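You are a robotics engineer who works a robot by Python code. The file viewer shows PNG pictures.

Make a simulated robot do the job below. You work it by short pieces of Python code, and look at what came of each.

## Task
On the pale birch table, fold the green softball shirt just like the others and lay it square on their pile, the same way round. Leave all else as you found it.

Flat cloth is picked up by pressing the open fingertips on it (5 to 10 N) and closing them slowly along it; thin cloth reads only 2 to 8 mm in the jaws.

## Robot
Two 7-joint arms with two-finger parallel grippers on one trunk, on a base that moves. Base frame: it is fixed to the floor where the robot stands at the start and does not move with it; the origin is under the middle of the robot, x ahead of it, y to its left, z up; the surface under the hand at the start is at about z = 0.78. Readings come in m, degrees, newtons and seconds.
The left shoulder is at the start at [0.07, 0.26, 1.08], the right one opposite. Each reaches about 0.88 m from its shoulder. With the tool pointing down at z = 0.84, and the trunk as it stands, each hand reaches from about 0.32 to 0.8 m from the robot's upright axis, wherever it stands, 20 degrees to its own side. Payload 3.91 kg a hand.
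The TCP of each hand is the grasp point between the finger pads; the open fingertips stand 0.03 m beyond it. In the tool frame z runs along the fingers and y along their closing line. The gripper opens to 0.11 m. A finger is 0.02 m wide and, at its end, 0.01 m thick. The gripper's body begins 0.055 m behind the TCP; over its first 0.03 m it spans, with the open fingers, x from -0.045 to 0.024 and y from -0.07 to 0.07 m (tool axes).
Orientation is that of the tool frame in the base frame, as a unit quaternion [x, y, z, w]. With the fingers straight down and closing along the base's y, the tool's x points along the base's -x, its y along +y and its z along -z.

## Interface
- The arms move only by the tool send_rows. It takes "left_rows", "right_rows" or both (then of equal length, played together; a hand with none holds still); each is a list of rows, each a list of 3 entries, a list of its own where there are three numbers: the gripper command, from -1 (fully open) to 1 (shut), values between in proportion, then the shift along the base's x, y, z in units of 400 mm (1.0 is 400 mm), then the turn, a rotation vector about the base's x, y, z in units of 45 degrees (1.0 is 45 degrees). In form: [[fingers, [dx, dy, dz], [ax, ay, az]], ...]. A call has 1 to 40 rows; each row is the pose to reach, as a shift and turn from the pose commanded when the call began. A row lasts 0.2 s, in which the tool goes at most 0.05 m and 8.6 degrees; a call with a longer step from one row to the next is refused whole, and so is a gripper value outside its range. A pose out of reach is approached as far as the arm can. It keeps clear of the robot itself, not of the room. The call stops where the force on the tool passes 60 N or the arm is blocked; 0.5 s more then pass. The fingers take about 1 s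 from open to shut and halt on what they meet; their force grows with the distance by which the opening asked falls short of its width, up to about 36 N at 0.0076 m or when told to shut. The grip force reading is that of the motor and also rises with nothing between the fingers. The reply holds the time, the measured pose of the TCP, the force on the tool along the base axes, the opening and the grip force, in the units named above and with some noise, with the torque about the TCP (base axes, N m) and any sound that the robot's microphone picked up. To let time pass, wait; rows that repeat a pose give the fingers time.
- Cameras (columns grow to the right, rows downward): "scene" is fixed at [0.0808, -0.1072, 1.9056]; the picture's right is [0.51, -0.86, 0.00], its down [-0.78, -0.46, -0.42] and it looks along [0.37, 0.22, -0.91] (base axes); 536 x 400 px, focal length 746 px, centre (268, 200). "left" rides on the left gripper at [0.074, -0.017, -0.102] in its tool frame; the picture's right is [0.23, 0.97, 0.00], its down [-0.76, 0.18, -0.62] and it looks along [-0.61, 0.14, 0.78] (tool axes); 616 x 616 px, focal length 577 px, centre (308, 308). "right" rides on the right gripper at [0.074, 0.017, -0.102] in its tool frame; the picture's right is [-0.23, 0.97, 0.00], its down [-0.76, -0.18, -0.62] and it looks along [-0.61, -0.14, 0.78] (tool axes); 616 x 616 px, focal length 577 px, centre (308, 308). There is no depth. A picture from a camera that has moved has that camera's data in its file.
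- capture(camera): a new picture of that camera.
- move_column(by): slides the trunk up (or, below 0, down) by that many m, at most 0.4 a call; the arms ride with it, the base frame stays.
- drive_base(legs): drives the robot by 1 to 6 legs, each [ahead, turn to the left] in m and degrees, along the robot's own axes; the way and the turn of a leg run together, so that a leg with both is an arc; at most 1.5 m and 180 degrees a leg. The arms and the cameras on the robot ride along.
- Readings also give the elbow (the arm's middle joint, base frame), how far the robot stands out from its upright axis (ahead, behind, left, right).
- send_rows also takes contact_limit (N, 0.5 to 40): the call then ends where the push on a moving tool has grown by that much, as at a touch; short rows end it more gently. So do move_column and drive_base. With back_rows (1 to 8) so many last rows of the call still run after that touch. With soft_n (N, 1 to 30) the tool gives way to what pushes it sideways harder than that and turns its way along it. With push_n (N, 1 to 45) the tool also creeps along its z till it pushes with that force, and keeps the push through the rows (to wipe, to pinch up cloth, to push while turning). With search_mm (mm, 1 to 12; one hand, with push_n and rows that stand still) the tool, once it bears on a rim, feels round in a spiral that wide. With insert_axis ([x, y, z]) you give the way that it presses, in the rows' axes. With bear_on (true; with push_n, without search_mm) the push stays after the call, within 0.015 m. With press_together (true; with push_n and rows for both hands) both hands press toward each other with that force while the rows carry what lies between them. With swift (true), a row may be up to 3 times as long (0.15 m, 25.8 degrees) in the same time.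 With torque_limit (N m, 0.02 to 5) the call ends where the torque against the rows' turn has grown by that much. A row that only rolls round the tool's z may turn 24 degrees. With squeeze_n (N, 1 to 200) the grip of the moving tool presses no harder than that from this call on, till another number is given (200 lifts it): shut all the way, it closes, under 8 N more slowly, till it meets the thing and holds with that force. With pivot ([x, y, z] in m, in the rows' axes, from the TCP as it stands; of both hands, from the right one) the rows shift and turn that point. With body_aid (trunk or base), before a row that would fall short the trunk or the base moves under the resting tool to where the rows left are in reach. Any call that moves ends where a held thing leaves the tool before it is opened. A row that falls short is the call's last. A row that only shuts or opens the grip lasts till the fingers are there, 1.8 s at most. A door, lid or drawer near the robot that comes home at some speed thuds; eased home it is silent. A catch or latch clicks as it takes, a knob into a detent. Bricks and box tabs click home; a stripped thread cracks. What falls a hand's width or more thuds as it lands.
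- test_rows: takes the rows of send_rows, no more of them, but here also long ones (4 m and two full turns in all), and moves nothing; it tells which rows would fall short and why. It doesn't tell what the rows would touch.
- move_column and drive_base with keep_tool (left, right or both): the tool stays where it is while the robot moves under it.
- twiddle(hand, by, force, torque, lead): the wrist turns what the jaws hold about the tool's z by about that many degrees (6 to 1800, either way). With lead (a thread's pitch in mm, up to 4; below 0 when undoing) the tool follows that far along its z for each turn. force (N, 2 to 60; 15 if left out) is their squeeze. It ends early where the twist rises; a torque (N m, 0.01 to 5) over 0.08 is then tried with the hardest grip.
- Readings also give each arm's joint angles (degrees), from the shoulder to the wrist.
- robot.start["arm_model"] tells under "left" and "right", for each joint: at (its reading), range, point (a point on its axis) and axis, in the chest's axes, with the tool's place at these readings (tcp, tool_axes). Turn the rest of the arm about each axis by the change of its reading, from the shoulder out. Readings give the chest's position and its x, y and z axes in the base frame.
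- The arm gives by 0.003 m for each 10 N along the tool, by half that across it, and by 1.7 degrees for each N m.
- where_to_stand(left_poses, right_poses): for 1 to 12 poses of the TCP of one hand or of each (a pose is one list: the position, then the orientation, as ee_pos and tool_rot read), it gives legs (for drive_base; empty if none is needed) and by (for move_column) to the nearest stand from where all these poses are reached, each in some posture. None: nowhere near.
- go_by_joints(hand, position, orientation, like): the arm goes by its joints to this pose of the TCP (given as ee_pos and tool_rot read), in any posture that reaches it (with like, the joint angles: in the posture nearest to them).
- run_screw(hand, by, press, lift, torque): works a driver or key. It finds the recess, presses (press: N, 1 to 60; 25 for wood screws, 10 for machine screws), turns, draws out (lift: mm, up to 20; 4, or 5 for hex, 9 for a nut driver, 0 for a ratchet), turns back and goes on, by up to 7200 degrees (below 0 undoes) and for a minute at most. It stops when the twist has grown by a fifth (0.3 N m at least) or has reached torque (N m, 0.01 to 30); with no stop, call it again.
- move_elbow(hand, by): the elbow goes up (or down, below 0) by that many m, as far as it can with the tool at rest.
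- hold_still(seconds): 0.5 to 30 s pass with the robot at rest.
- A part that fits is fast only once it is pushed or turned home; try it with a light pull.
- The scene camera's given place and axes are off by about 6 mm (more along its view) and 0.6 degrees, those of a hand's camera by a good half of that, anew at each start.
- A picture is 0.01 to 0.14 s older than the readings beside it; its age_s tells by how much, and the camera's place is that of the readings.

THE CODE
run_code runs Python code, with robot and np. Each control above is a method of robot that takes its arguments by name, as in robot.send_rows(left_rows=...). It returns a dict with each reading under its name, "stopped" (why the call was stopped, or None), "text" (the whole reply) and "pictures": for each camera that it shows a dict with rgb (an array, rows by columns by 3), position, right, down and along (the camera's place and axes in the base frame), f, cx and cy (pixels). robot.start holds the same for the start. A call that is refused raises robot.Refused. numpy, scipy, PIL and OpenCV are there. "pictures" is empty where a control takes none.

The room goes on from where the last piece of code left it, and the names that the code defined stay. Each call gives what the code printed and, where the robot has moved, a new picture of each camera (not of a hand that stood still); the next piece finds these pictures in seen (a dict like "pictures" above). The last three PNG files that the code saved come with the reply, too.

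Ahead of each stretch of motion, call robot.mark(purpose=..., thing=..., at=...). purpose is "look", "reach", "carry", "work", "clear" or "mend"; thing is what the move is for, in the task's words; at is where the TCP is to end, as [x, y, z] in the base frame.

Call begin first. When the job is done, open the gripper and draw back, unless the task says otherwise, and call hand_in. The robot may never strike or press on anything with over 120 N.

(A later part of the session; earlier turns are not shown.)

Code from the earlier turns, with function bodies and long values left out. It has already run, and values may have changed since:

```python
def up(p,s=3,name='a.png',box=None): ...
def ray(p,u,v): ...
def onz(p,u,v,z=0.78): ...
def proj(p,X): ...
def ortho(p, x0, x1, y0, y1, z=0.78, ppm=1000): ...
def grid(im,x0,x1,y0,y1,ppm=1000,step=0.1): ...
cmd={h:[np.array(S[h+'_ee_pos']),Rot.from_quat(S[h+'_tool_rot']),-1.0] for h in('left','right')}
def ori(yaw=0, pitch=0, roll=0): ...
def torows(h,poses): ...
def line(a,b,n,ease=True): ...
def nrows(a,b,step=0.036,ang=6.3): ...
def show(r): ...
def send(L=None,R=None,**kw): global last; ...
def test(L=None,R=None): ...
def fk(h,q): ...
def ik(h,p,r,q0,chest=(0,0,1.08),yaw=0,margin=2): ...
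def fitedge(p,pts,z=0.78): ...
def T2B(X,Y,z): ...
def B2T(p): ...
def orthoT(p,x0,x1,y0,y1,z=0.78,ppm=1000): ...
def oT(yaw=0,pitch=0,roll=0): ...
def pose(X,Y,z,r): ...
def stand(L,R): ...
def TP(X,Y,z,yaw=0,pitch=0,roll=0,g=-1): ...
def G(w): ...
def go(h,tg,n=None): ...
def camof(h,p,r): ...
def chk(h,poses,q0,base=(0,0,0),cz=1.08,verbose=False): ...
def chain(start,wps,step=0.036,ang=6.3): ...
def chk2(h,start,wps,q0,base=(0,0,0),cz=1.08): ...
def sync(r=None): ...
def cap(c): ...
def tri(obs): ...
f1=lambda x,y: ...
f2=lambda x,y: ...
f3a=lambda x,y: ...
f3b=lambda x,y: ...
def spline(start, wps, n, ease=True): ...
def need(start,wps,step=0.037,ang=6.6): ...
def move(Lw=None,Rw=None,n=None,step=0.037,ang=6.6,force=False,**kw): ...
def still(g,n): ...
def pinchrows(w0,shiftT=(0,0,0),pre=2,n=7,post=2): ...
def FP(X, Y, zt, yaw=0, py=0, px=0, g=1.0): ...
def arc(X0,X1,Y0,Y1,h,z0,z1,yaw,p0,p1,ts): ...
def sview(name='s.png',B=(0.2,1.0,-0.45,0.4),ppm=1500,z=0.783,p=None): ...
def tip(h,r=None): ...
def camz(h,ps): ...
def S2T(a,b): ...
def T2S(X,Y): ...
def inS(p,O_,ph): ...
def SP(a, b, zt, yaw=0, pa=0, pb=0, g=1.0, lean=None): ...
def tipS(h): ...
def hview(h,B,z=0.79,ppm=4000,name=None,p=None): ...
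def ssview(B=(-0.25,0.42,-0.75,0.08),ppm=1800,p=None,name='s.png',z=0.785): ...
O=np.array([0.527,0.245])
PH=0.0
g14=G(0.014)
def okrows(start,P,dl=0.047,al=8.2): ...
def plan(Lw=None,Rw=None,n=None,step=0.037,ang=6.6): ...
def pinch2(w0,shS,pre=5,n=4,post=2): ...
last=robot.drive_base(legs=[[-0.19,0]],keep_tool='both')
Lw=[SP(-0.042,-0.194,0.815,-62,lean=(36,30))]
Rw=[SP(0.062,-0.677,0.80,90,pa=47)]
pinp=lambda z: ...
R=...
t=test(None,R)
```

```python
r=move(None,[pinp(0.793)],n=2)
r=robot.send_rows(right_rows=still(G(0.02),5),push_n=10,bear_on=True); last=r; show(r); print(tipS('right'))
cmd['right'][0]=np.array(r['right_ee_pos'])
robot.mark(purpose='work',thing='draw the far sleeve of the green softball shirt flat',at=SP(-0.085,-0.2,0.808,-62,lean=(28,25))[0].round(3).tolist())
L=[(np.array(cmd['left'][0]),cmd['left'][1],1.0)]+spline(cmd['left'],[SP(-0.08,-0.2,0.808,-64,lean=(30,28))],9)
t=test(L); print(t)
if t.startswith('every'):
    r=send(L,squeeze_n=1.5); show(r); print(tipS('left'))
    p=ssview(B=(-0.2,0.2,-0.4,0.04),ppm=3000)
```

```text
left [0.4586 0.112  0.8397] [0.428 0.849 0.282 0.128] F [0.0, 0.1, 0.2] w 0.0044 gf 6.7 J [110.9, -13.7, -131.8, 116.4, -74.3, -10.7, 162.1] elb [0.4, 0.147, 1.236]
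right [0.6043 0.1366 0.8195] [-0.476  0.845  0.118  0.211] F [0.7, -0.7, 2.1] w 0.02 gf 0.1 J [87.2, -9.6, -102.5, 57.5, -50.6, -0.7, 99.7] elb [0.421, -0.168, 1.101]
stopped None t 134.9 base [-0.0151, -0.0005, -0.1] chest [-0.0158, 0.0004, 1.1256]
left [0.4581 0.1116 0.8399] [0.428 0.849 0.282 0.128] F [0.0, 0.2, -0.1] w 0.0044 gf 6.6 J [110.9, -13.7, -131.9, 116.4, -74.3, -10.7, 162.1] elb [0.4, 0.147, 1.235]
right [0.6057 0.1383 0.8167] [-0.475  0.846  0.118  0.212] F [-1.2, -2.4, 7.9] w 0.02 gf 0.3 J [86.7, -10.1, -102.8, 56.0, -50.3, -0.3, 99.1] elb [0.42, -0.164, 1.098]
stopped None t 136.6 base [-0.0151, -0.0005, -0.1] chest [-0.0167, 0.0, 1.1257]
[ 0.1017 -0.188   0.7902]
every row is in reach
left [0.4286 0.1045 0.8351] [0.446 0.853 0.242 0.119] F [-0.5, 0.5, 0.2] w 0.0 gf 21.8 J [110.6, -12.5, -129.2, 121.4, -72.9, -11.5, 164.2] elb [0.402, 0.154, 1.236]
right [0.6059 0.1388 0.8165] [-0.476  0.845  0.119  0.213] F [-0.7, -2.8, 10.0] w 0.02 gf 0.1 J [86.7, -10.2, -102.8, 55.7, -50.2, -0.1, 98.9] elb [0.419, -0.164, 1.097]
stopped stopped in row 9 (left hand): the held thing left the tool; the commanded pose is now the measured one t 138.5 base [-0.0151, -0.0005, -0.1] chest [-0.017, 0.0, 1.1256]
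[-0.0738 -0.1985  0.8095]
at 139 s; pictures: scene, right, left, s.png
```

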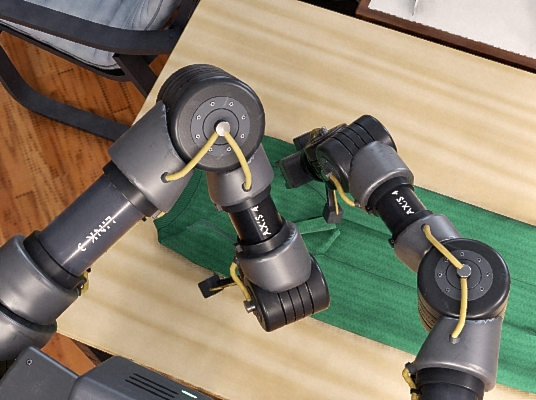

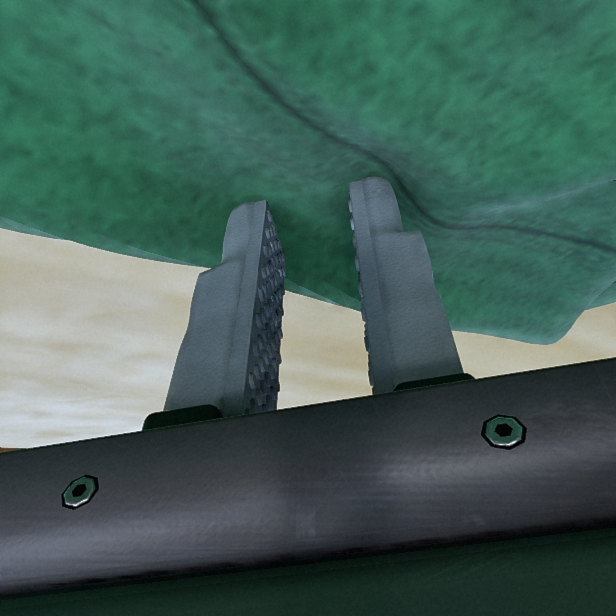

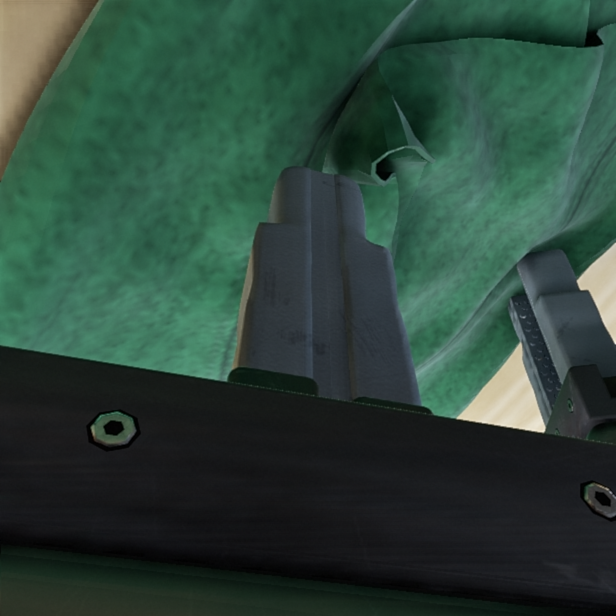

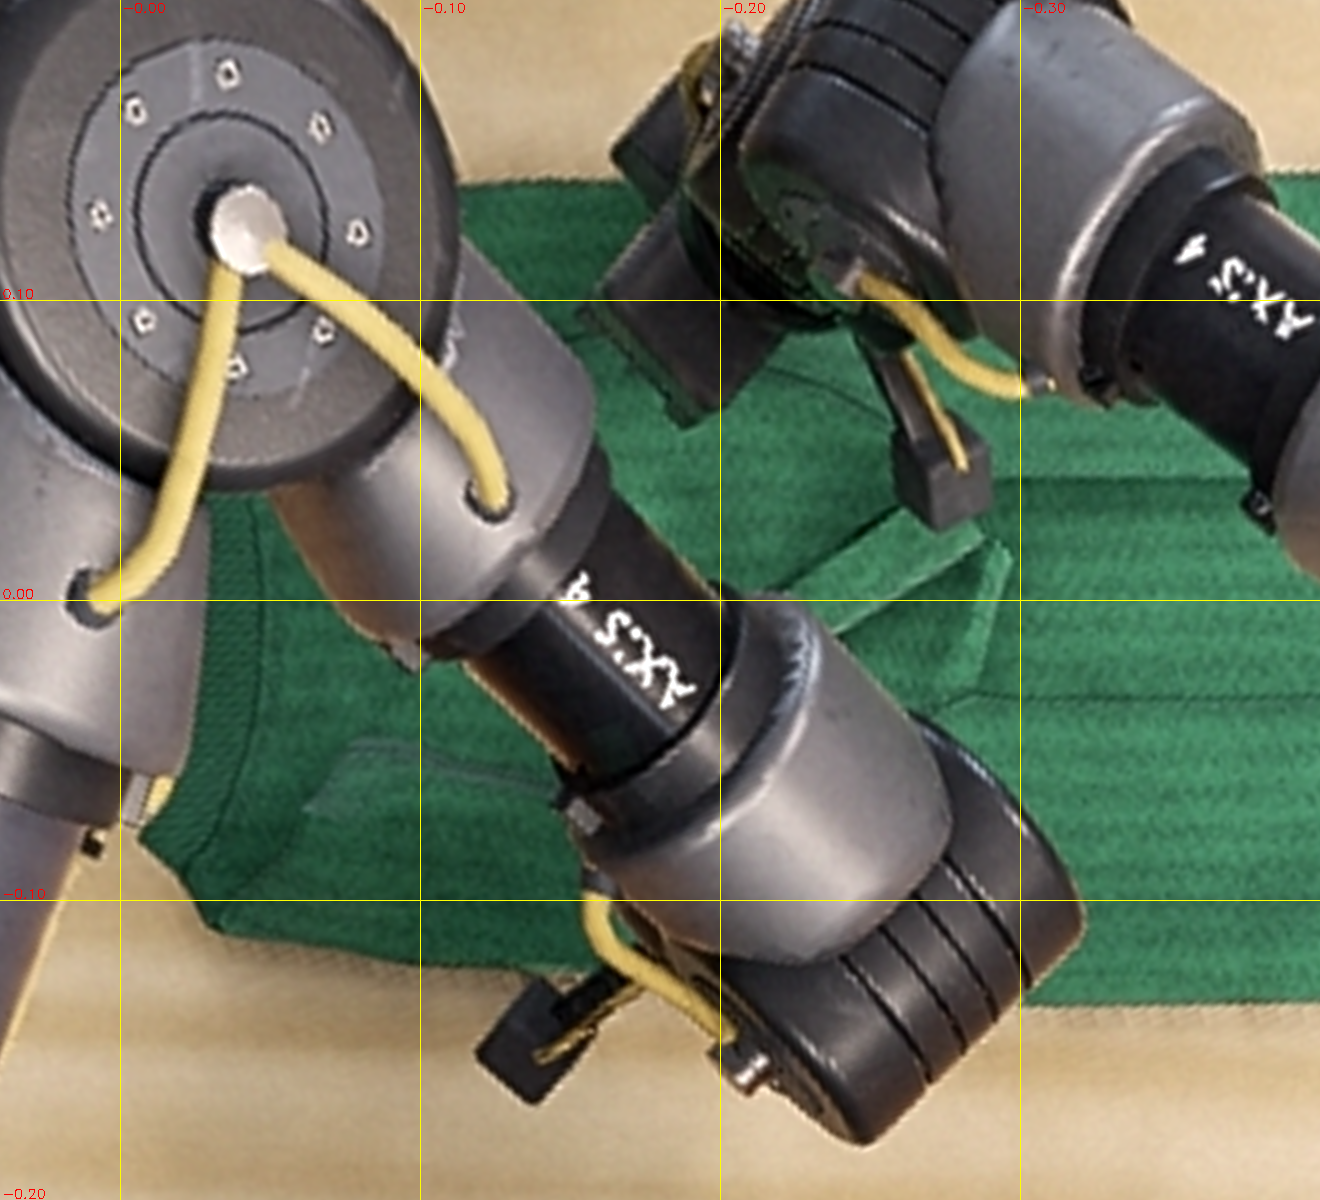

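```python
sync()
g6=G(0.05)
lp=lambda z:SP(0.112,-0.115,z,-149,lean=(15,-120),g=G(0.03))
rs=lambda a,b,z:SP(a,b,z,31,lean=(12,31),g=g6)
robot.mark(purpose='mend',thing='curled end of the far sleeve of the green softball shirt',at=rs(-0.07,-0.26,0.795)[0].round(3).tolist())
r=move([SP(-0.075,-0.18,0.85,-75,lean=(20,28),g=G(0.01)),SP(0.02,-0.09,0.87,-115,lean=(10,-90),g=G(0.03)),lp(0.83)],
       [SP(0.098,-0.2,0.83,48,lean=(28,50),g=G(0.02)),SP(0.06,-0.27,0.87,38,lean=(20,40),g=g6),rs(0.02,-0.215,0.85)],squeeze_n=200)
if r:
    p=ssview(B=(-0.2,0.2,-0.4,0.04),ppm=3000); hview('left',(-0.14,0.16,-0.36,-0.04),z=0.795); hview('right',(-0.14,0.16,-0.36,-0.04),z=0.795)
```

```text
left [0.6155 0.2318 0.8585] [ 0.933  0.336 -0.086  0.097] F [-0.4, 0.5, 0.0] w 0.0295 gf 0.1 J [104.1, 20.8, -129.0, 67.8, -54.3, 37.6, 2.6] elb [0.411, 0.371, 1.195]
right [0.5313 0.1087 0.8758] [-0.336  0.936  0.033  0.097] F [0.6, -0.3, 0.6] w 0.0491 gf 0.0 J [98.7, -13.2, -103.2, 69.2, -70.2, 4.9, 134.4] elb [0.412, -0.145, 1.174]
stopped None t 142.4 base [-0.0151, -0.0005, -0.1] chest [-0.0161, 0.0005, 1.1259]
at 142 s; pictures: scene, right, left, s.png, left.png, right.png
```

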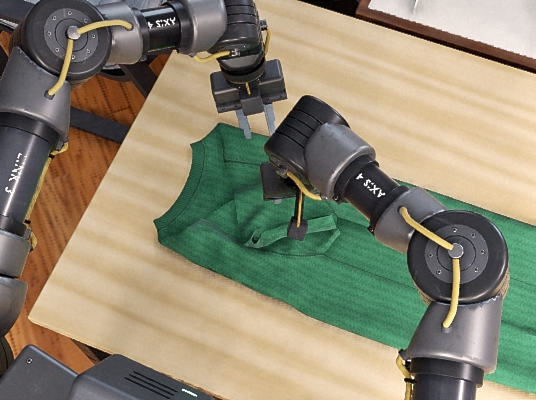

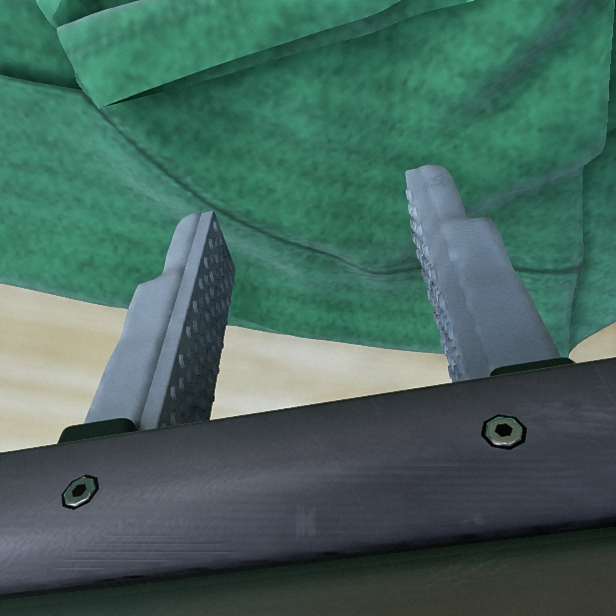

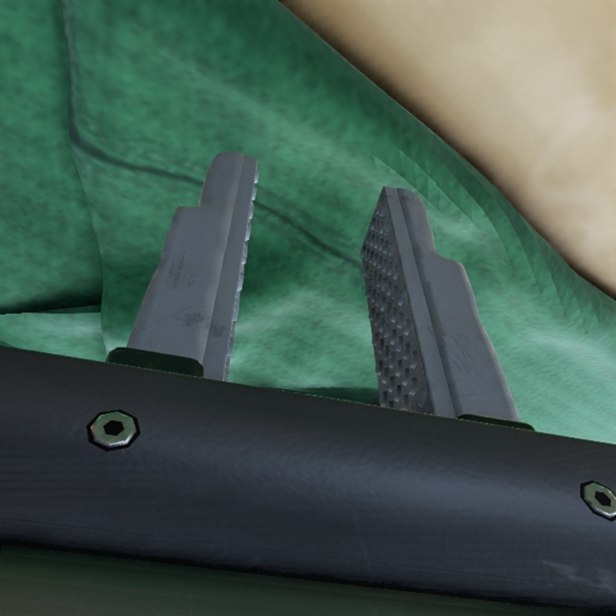

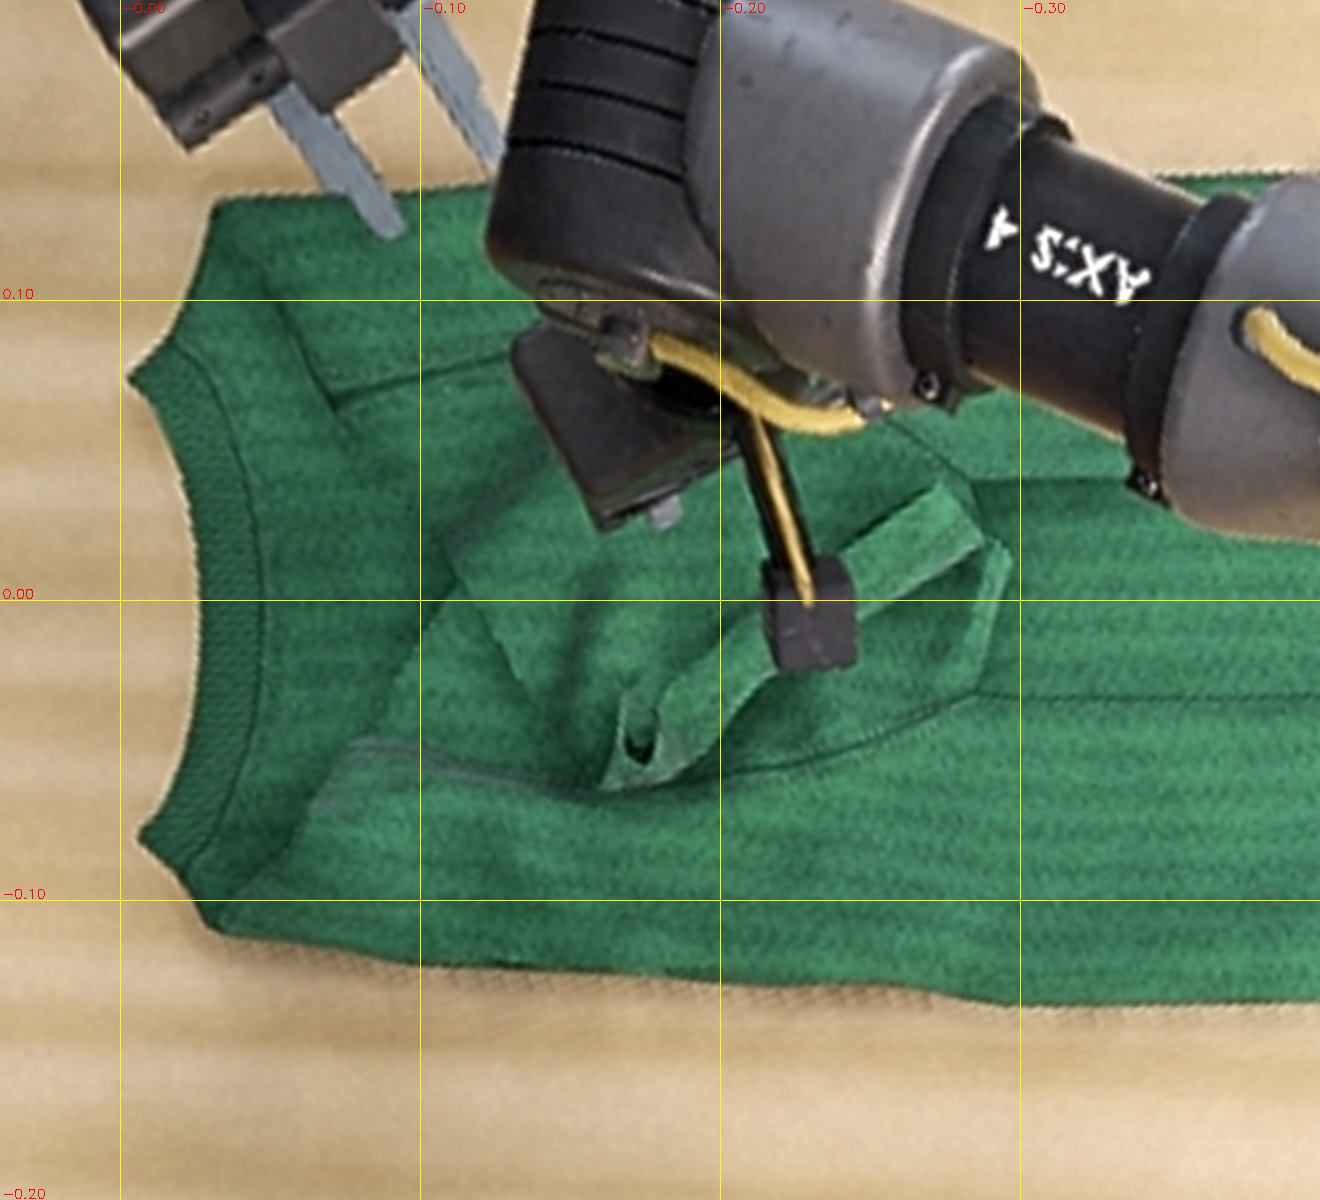

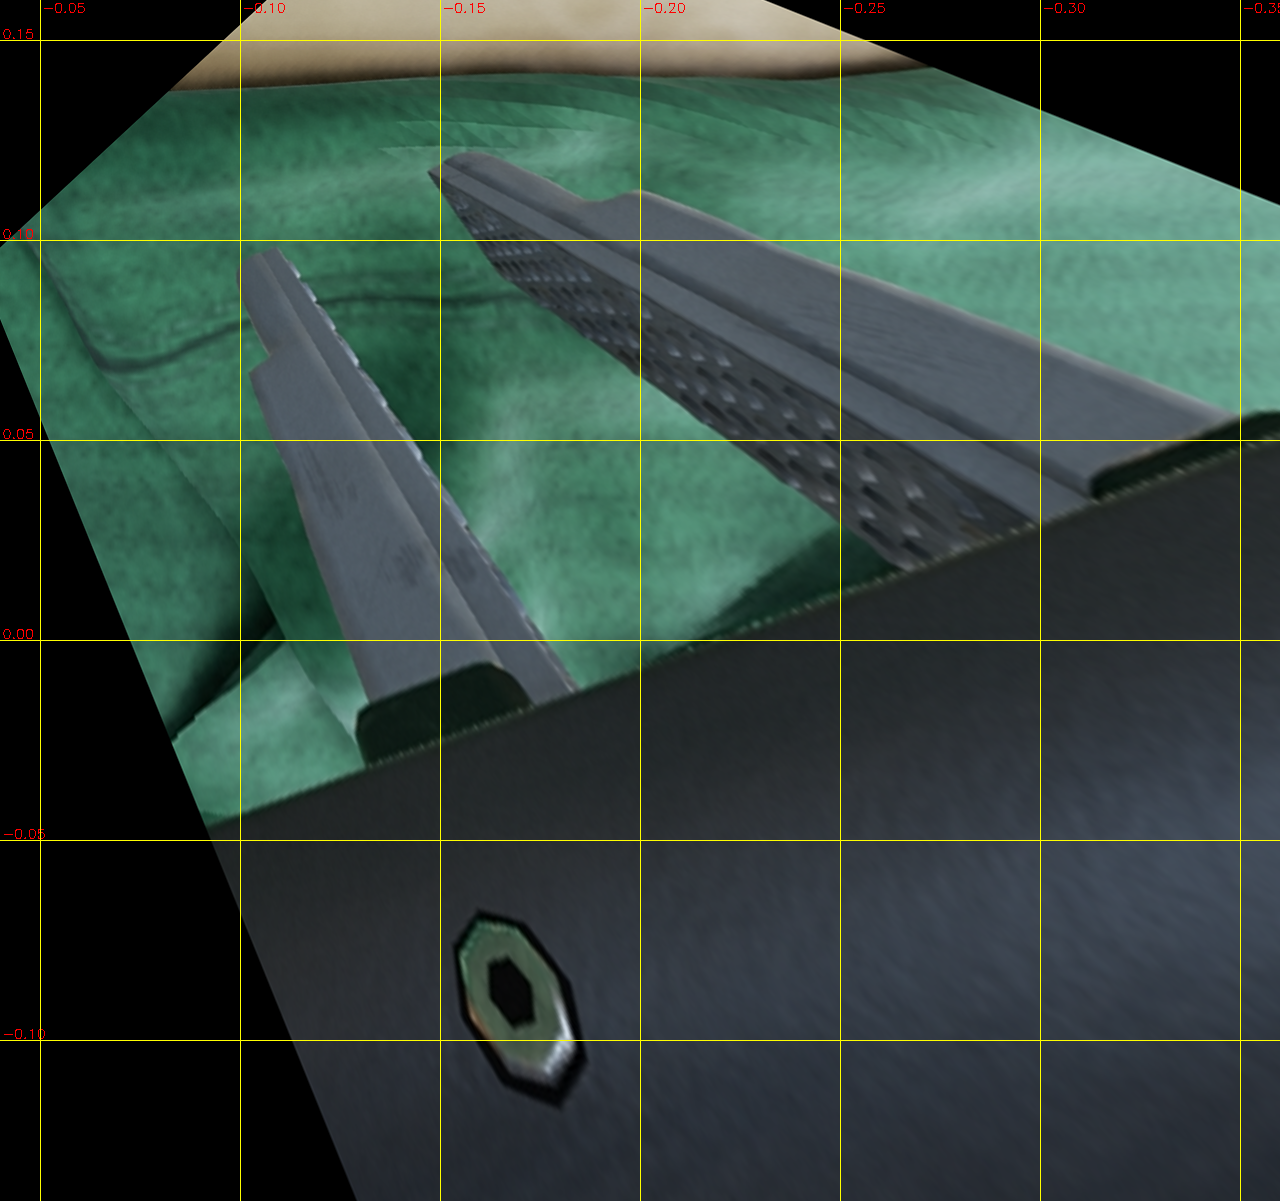

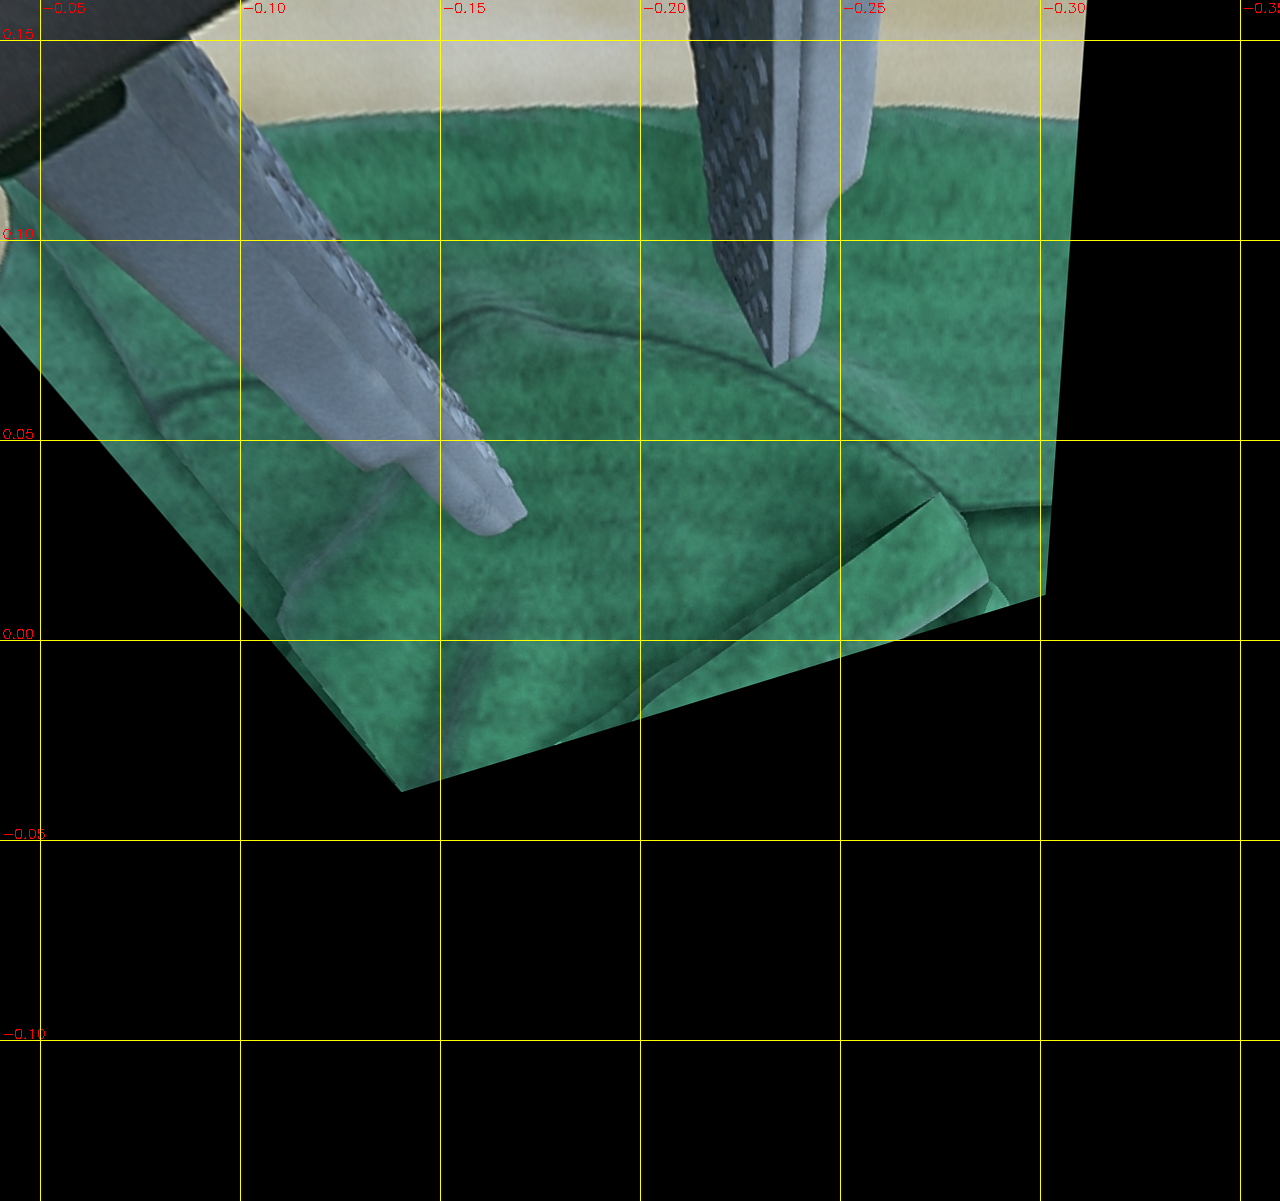

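```python
g68=G(0.068)
rs=lambda a,b,z:SP(a,b,z,40,lean=(10,40),g=g68)
r=move([lp(0.793)],[rs(0.024,-0.192,0.81)],n=4)
r=robot.send_rows(left_rows=still(G(0.03),6),push_n=10,bear_on=True); last=r; show(r); print(tipS('left'))
cmd['left'][0]=np.array(r['left_ee_pos'])
r=move(None,[rs(0.018,-0.197,0.794),rs(-0.025,-0.234,0.793),rs(-0.056,-0.261,0.793),rs(-0.066,-0.275,0.84)],n=13)
p=ssview(B=(-0.2,0.2,-0.4,0.04),ppm=3000)
```

```text
left [0.6159 0.2316 0.8216] [ 0.933  0.337 -0.085  0.097] F [-0.4, 0.1, 0.3] w 0.0295 gf 0.2 J [100.0, 20.4, -129.0, 65.9, -52.2, 35.5, 2.1] elb [0.416, 0.369, 1.17]
right [0.5335 0.1321 0.8357] [-0.409  0.908  0.034  0.078] F [0.5, -0.4, 0.3] w 0.068 gf 0.0 J [95.0, -19.0, -108.3, 58.3, -66.8, 9.3, 121.6] elb [0.401, -0.11, 1.147]
stopped None t 143.7 base [-0.0151, -0.0005, -0.1] chest [-0.016, 0.0002, 1.1259]
left [0.6157 0.2303 0.817 ] [ 0.933  0.338 -0.083  0.096] F [0.0, 1.4, 10.2] w 0.0295 gf 0.1 J [99.4, 20.0, -129.0, 65.4, -52.1, 35.1, 2.1] elb [0.417, 0.366, 1.166]
right [0.5329 0.1321 0.8362] [-0.408  0.909  0.033  0.079] F [0.5, -0.5, 0.4] w 0.068 gf 0.1 J [95.0, -19.0, -108.3, 58.4, -66.8, 9.2, 121.6] elb [0.401, -0.11, 1.147]
stopped None t 145.1 base [-0.0151, -0.0005, -0.1] chest [-0.0169, 0.0002, 1.1259]
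[ 0.1125 -0.1159  0.788 ]
left [0.6155 0.23   0.817 ] [ 0.933  0.338 -0.083  0.096] F [0.3, 1.2, 10.4] w 0.0295 gf 0.1 J [99.6, 20.0, -128.9, 65.6, -52.2, 35.1, 2.2] elb [0.417, 0.366, 1.166]
right [0.4568 0.0362 0.8655] [-0.408  0.909  0.033  0.079] F [0.5, -0.3, 0.6] w 0.068 gf 0.0 J [98.1, -0.5, -100.6, 98.8, -72.1, -1.3, 140.9] elb [0.429, -0.227, 1.173]
stopped None t 148.7 base [-0.0151, -0.0005, -0.1] chest [-0.0169, 0.0001, 1.125]
at 149 s; pictures: scene, right, left, s.png
```

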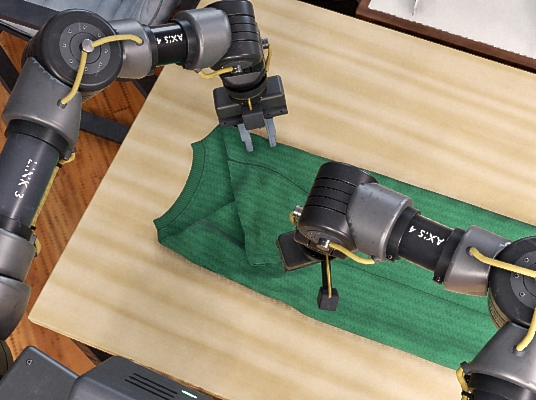

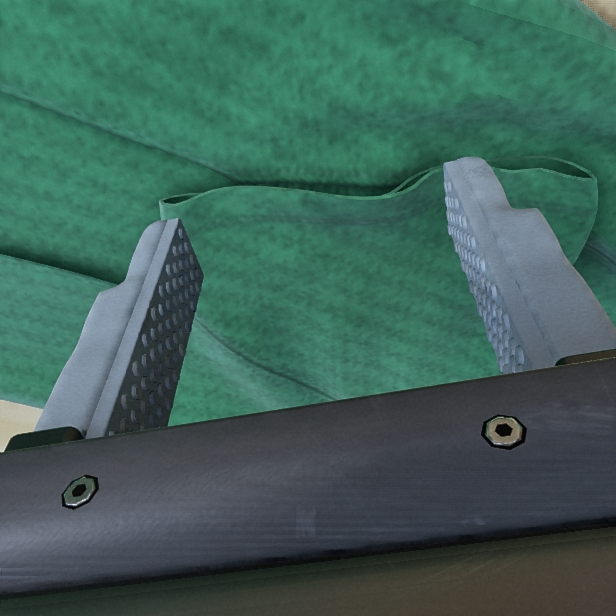

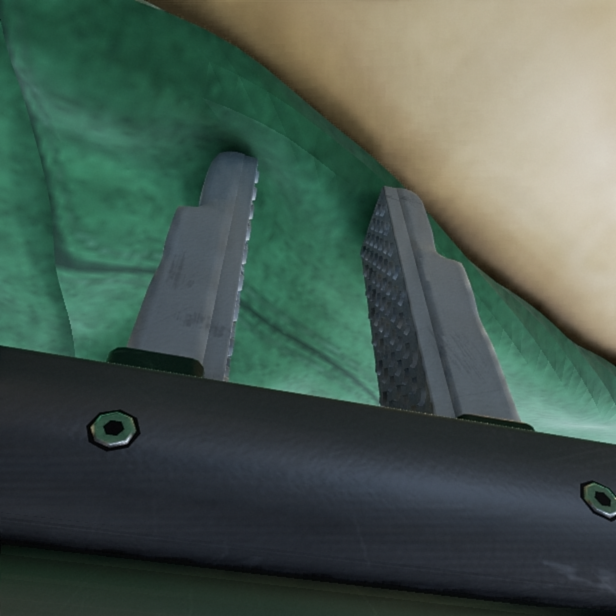

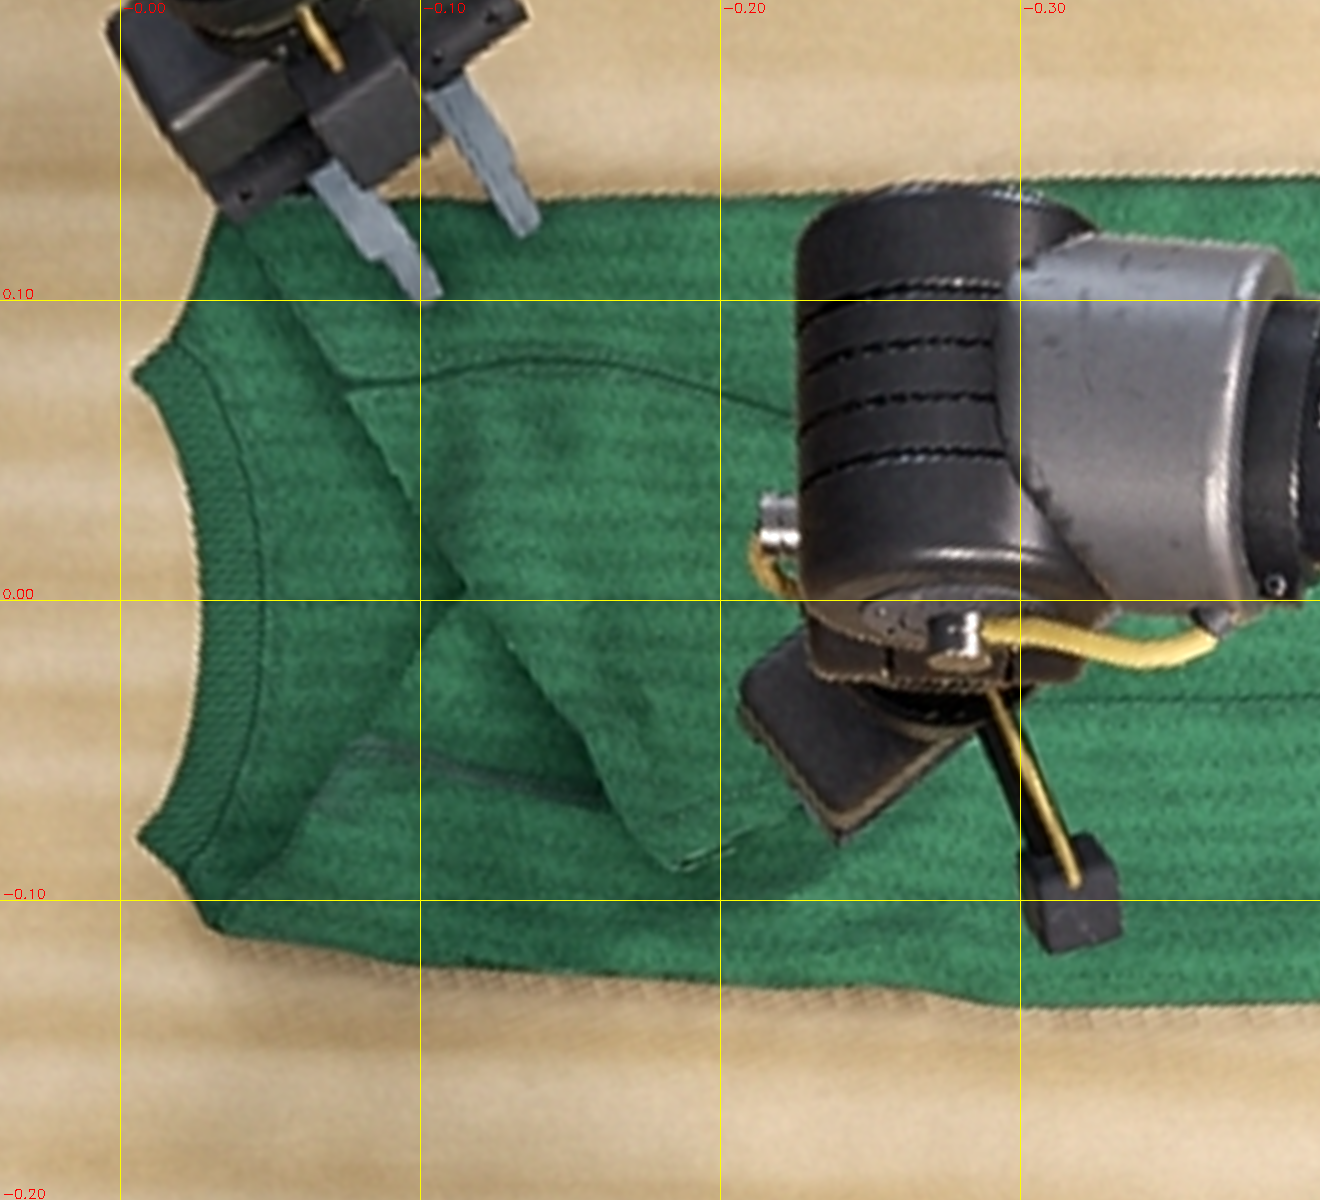

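```python
def frame_at(t):
    # strip pose during the turn: point (0,-0.36) goes from its place to C1
    C0=np.array([0.527,0.245-0.36]); ph=-90*t
    C=np.array([0.527+0.05*np.sin(np.pi*min(t*0.62,0.5)),C0[1]+(-0.04-C0[1])*t])
    c,s=np.cos(np.radians(ph)),np.sin(np.radians(ph))
    return C+0.36*np.array([-s,c]),ph
def withframe(O_,ph,f):
    global O,PH
    o,p=O,PH; O,PH=O_,ph
    try: return f()
    finally: O,PH=o,p
g9=G(0.09)
LT=[withframe(*frame_at(t),lambda:SP(0.003,-0.19,0.789,-180,g=g9)) for t in np.linspace(0,1,7)]
RTn=[withframe(*frame_at(t),lambda:SP(0.003,-0.53,0.783,180,g=g9)) for t in np.linspace(0,1,7)]
print([np.round(B2T(p[0])[:2],3).tolist() for p in LT],[np.round(B2T(p[0])[:2],3).tolist() for p in RTn])
for base in[(0.095,-0.008,-8),(0.13,-0.01,0),(0.13,-0.01,8.6)]:
    print(base,'L',chk2('left',cmd['left'],LT,last['left_joint angles'],base,1.125))
    print('   R',chk2('right',cmd['right'],[SP(0,-0.42,0.85,110)]+RTn,last['right_joint angles'],base,1.125))
```

```text
[[0.53, 0.055], [0.59, 0.061], [0.645, 0.056], [0.691, 0.041], [0.724, 0.017], [0.742, -0.011], [0.747, -0.043]] [[0.53, -0.285], [0.502, -0.267], [0.475, -0.239], [0.45, -0.2], [0.429, -0.153], [0.414, -0.099], [0.407, -0.043]]
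(0.095, -0.008, -8) L [(0, [108, 24, -127, 130, -57, -5, 25]), (0, [109, 27, -130, 119, -55, 1, -2]), (0, [109, 25, -132, 107, -53, 7, -26]), (0, [109, 21, -135, 95, -51, 14, -46]), (0, [108, 15, -138, 85, -48, 21, -64]), (0, [107, 10, -142, 77, -45, 26, -78]), (0, [107, 4, -145, 72, -42, 31, -90])]
   R [(0, [106, 3, -108, 103, -70, 11, 64]), (0, [104, 13, -123, 104, -58, 6, -18]), (0, [103, 13, -121, 111, -60, 3, 3]), (0, [102, 11, -118, 116, -61, 0, 26]), (0, [101, 6, -116, 120, -63, -2, 49]), (0, [100, -1, -113, 121, -65, -3, 73]), (0, [99, -9, -110, 119, -67, -2, 95]), (0, [98, -18, -107, 112, -69, 0, 112])]
(0.13, -0.01, 0) L [(0, [105, 16, -121, 129, -60, -5, 26]), (0, [105, 19, -123, 118, -59, 1, -2]), (0, [106, 18, -126, 106, -57, 7, -26]), (0, [106, 13, -129, 94, -54, 13, -47]), (0, [106, 8, -133, 83, -51, 20, -65]), (0, [105, 2, -136, 75, -48, 26, -79]), (0, [105, -4, -140, 70, -45, 30, -92])]
   R [(0, [104, 12, -104, 120, -74, 6, 78]), (0, [99, 27, -115, 120, -68, -3, -8]), (0, [99, 25, -114, 126, -69, -5, 15]), (0, [98, 20, -113, 131, -70, -7, 39]), (0, [97, 13, -112, 134, -70, -9, 65]), (0, [97, 3, -111, 134, -70, -9, 90]), (0, [97, -6, -109, 131, -71, -7, 111]), (0, [96, -15, -106, 124, -72, -5, 128])]
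(0.13, -0.01, 8.6) L [(0, [106, 7, -121, 120, -57, 0, 19]), (0, [106, 8, -124, 109, -55, 6, -7]), (0, [107, 5, -128, 96, -52, 13, -30]), (0, [107, 0, -133, 83, -49, 21, -50]), (0, [106, -7, -138, 72, -45, 29, -66]), (0, [105, -13, -144, 63, -41, 37, -79]), (0, [103, -18, -145, 55, -42, 41, -95])]
   R [(8, [99, 23, -97, 129, -82, 4, 86]), (0, [91, 40, -104, 129, -79, -7, -2]), (0, [91, 37, -104, 135, -80, -9, 22]), (0, [91, 31, -105, 140, -80, -10, 48]), (0, [107, 14, -129, 142, -54, -15, 73]), (0, [109, 2, -129, 142, -50, -15, 98]), (0, [110, -8, -125, 138, -49, -12, 121]), (0, [110, -16, -121, 131, -50, -7, 139])]
at 149 s; pictures: none, as the robot has not moved
```

```python
sync()
robot.mark(purpose='reach',thing='the side-folded green softball shirt, to turn it',at=LT[0][0].round(3).tolist())
r=move([SP(0.11,-0.113,0.83,-152,lean=(13,-120),g=G(0.03)),SP(0.003,-0.19,0.85,-180,g=g9)],[SP(-0.03,-0.42,0.86,110,g=g9),SP(0.003,-0.53,0.85,180,g=g9)])
if r:
    last=robot.drive_base(legs=[[0.11,-8]],keep_tool='both'); show(last); sync(); print(tipS('left'),tipS('right'))
    p=ssview(B=(-0.2,0.3,-0.75,0.08),ppm=1800)
```

```text
left [0.5154 0.1329 0.8745] [ 0.997  0.075 -0.002  0.001] F [-0.4, 0.0, 0.1] w 0.0895 gf 0.1 J [110.7, 13.7, -122.6, 98.6, -59.9, 16.1, 2.1] elb [0.41, 0.324, 1.242]
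right [ 0.5667 -0.2023  0.8804] [0.997 0.073 0.    0.001] F [0.1, 0.0, -0.1] w 0.09 gf 0.0 J [110.0, 18.7, -125.0, 87.7, -62.4, 20.0, -30.5] elb [0.404, -0.358, 1.234]
stopped None t 154.3 base [-0.0151, -0.0005, -0.1] chest [-0.0159, 0.0003, 1.1253]
left [0.5157 0.1328 0.8746] [ 0.997  0.073 -0.003  0.002] F [-0.2, 0.1, 0.3] w 0.0895 gf 0.1 J [113.6, 27.0, -121.1, 132.7, -61.2, 2.8, 27.2] elb [0.544, 0.34, 1.251]
right [ 0.5673 -0.2033  0.8804] [0.997 0.077 0.002 0.002] F [0.2, -0.2, 0.2] w 0.09 gf 0.1 J [110.4, 15.1, -118.0, 106.7, -63.3, 12.4, -17.3] elb [0.467, -0.397, 1.242]
stopped None t 157.5 base [0.0933, -0.0084, -8.3] chest [0.0942, -0.0075, 1.1258]
[ 0.0026 -0.1909  0.8446] [ 0.0036 -0.531   0.8504]
at 158 s; pictures: scene, right, left, s.png
```

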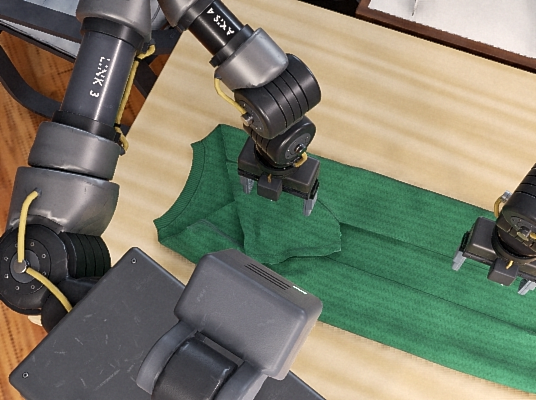

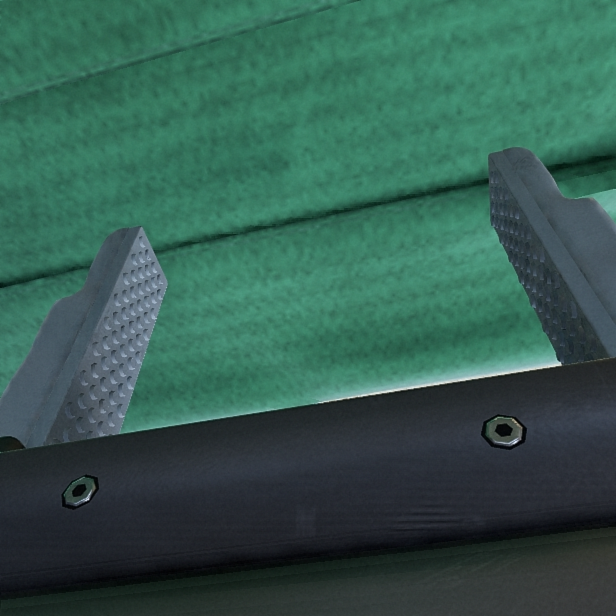

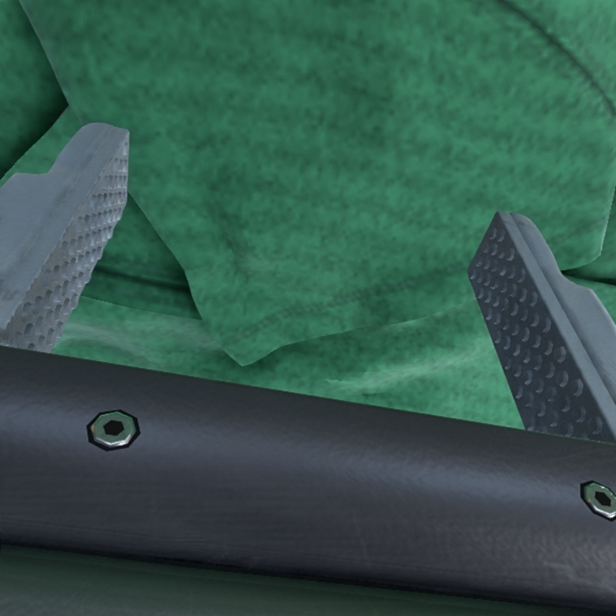

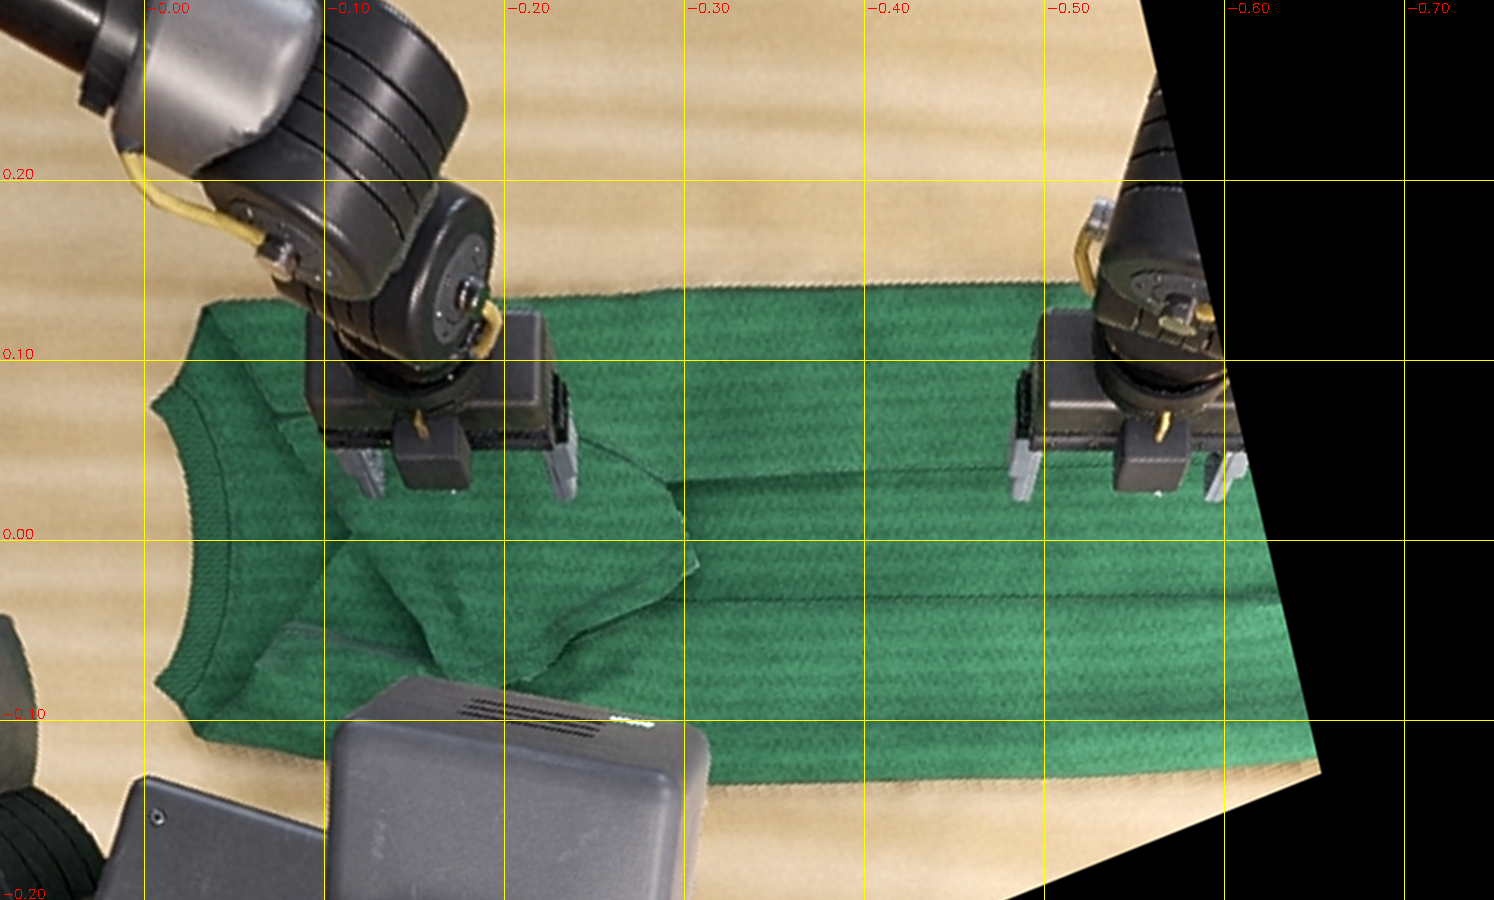

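```python
r=move([SP(0.003,-0.19,0.793,-180,g=g9)],[SP(0.003,-0.53,0.787,180,g=g9)],n=4)
r=robot.send_rows(left_rows=still(g9,4),right_rows=still(g9,4),push_n=4); last=r; show(r); print(tipS('left'),tipS('right'))
for h in('left','right'): cmd[h][0][2]=r[h+'_ee_pos'][2]
def slide(t0,t1,n):
    L=[];R=[]
    for i in range(1,n+1):
        u=i/n; u=0.7*u+0.3*(0.5-0.5*np.cos(np.pi*u)); t=t0+(t1-t0)*u
        L.append(withframe(*frame_at(t),lambda:SP(0.003,-0.19,cmd['left'][0][2]-0.03,-180,g=g9)))
        R.append(withframe(*frame_at(t),lambda:SP(0.003,-0.53,cmd['right'][0][2]-0.03,180,g=g9)))
    return L,R
robot.mark(purpose='work',thing='turn the green softball shirt on the table',at=LT[-1][0].round(3).tolist())
L,R=slide(0,0.35,9); t=test(L,R); print(t)
if t.startswith('every'):
    r=send(L,R,push_n=4); show(r)
    O,PH=frame_at(0.35); p=ssview(B=(-0.2,0.3,-0.75,0.08),ppm=1800)
```

```text
left [0.5153 0.1337 0.8227] [ 0.997  0.073  0.001 -0.001] F [-0.3, 0.2, 0.5] w 0.0895 gf 0.0 J [105.9, 25.8, -123.5, 130.0, -60.7, -5.1, 25.3] elb [0.56, 0.331, 1.206]
right [ 0.5665 -0.202   0.8168] [0.997 0.077 0.002 0.002] F [0.2, 0.1, -0.2] w 0.09 gf 0.2 J [102.9, 13.9, -120.5, 103.9, -60.8, 5.6, -18.8] elb [0.481, -0.392, 1.194]
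stopped None t 158.8 base [0.0933, -0.0085, -8.3] chest [0.094, -0.0076, 1.1258]
left [0.5155 0.1338 0.8195] [ 0.997  0.073  0.001 -0.001] F [-0.8, 0.3, 1.5] w 0.0895 gf 0.1 J [105.5, 25.7, -123.6, 129.8, -60.7, -5.5, 25.1] elb [0.561, 0.33, 1.203]
right [ 0.5664 -0.2022  0.8129] [0.997 0.077 0.003 0.001] F [0.7, 0.0, 2.6] w 0.09 gf 0.0 J [102.4, 13.9, -120.7, 103.8, -60.5, 5.2, -19.0] elb [0.482, -0.392, 1.191]
stopped None t 160.1 base [0.0933, -0.0085, -8.3] chest [0.0939, -0.0076, 1.1259]
[ 0.0028 -0.1897  0.7895] [ 0.003  -0.5297  0.7829]
every row is in reach
left [0.6344 0.1511 0.8168] [ 0.981 -0.196 -0.002  0.001] F [-1.8, 0.1, 2.6] w 0.0895 gf 0.1 J [105.2, 27.4, -126.0, 104.5, -58.9, 6.4, -29.9] elb [0.558, 0.342, 1.199]
right [ 0.5017 -0.1623  0.8128] [ 0.98  -0.199  0.003  0.   ] F [1.3, -0.9, 3.3] w 0.09 gf 0.1 J [99.8, 11.3, -114.6, 116.1, -65.7, -1.3, 27.2] elb [0.489, -0.374, 1.177]
stopped None t 162.5 base [0.0933, -0.0085, -8.3] chest [0.0936, -0.0076, 1.1258]
at 163 s; pictures: scene, right, left, s.png
```

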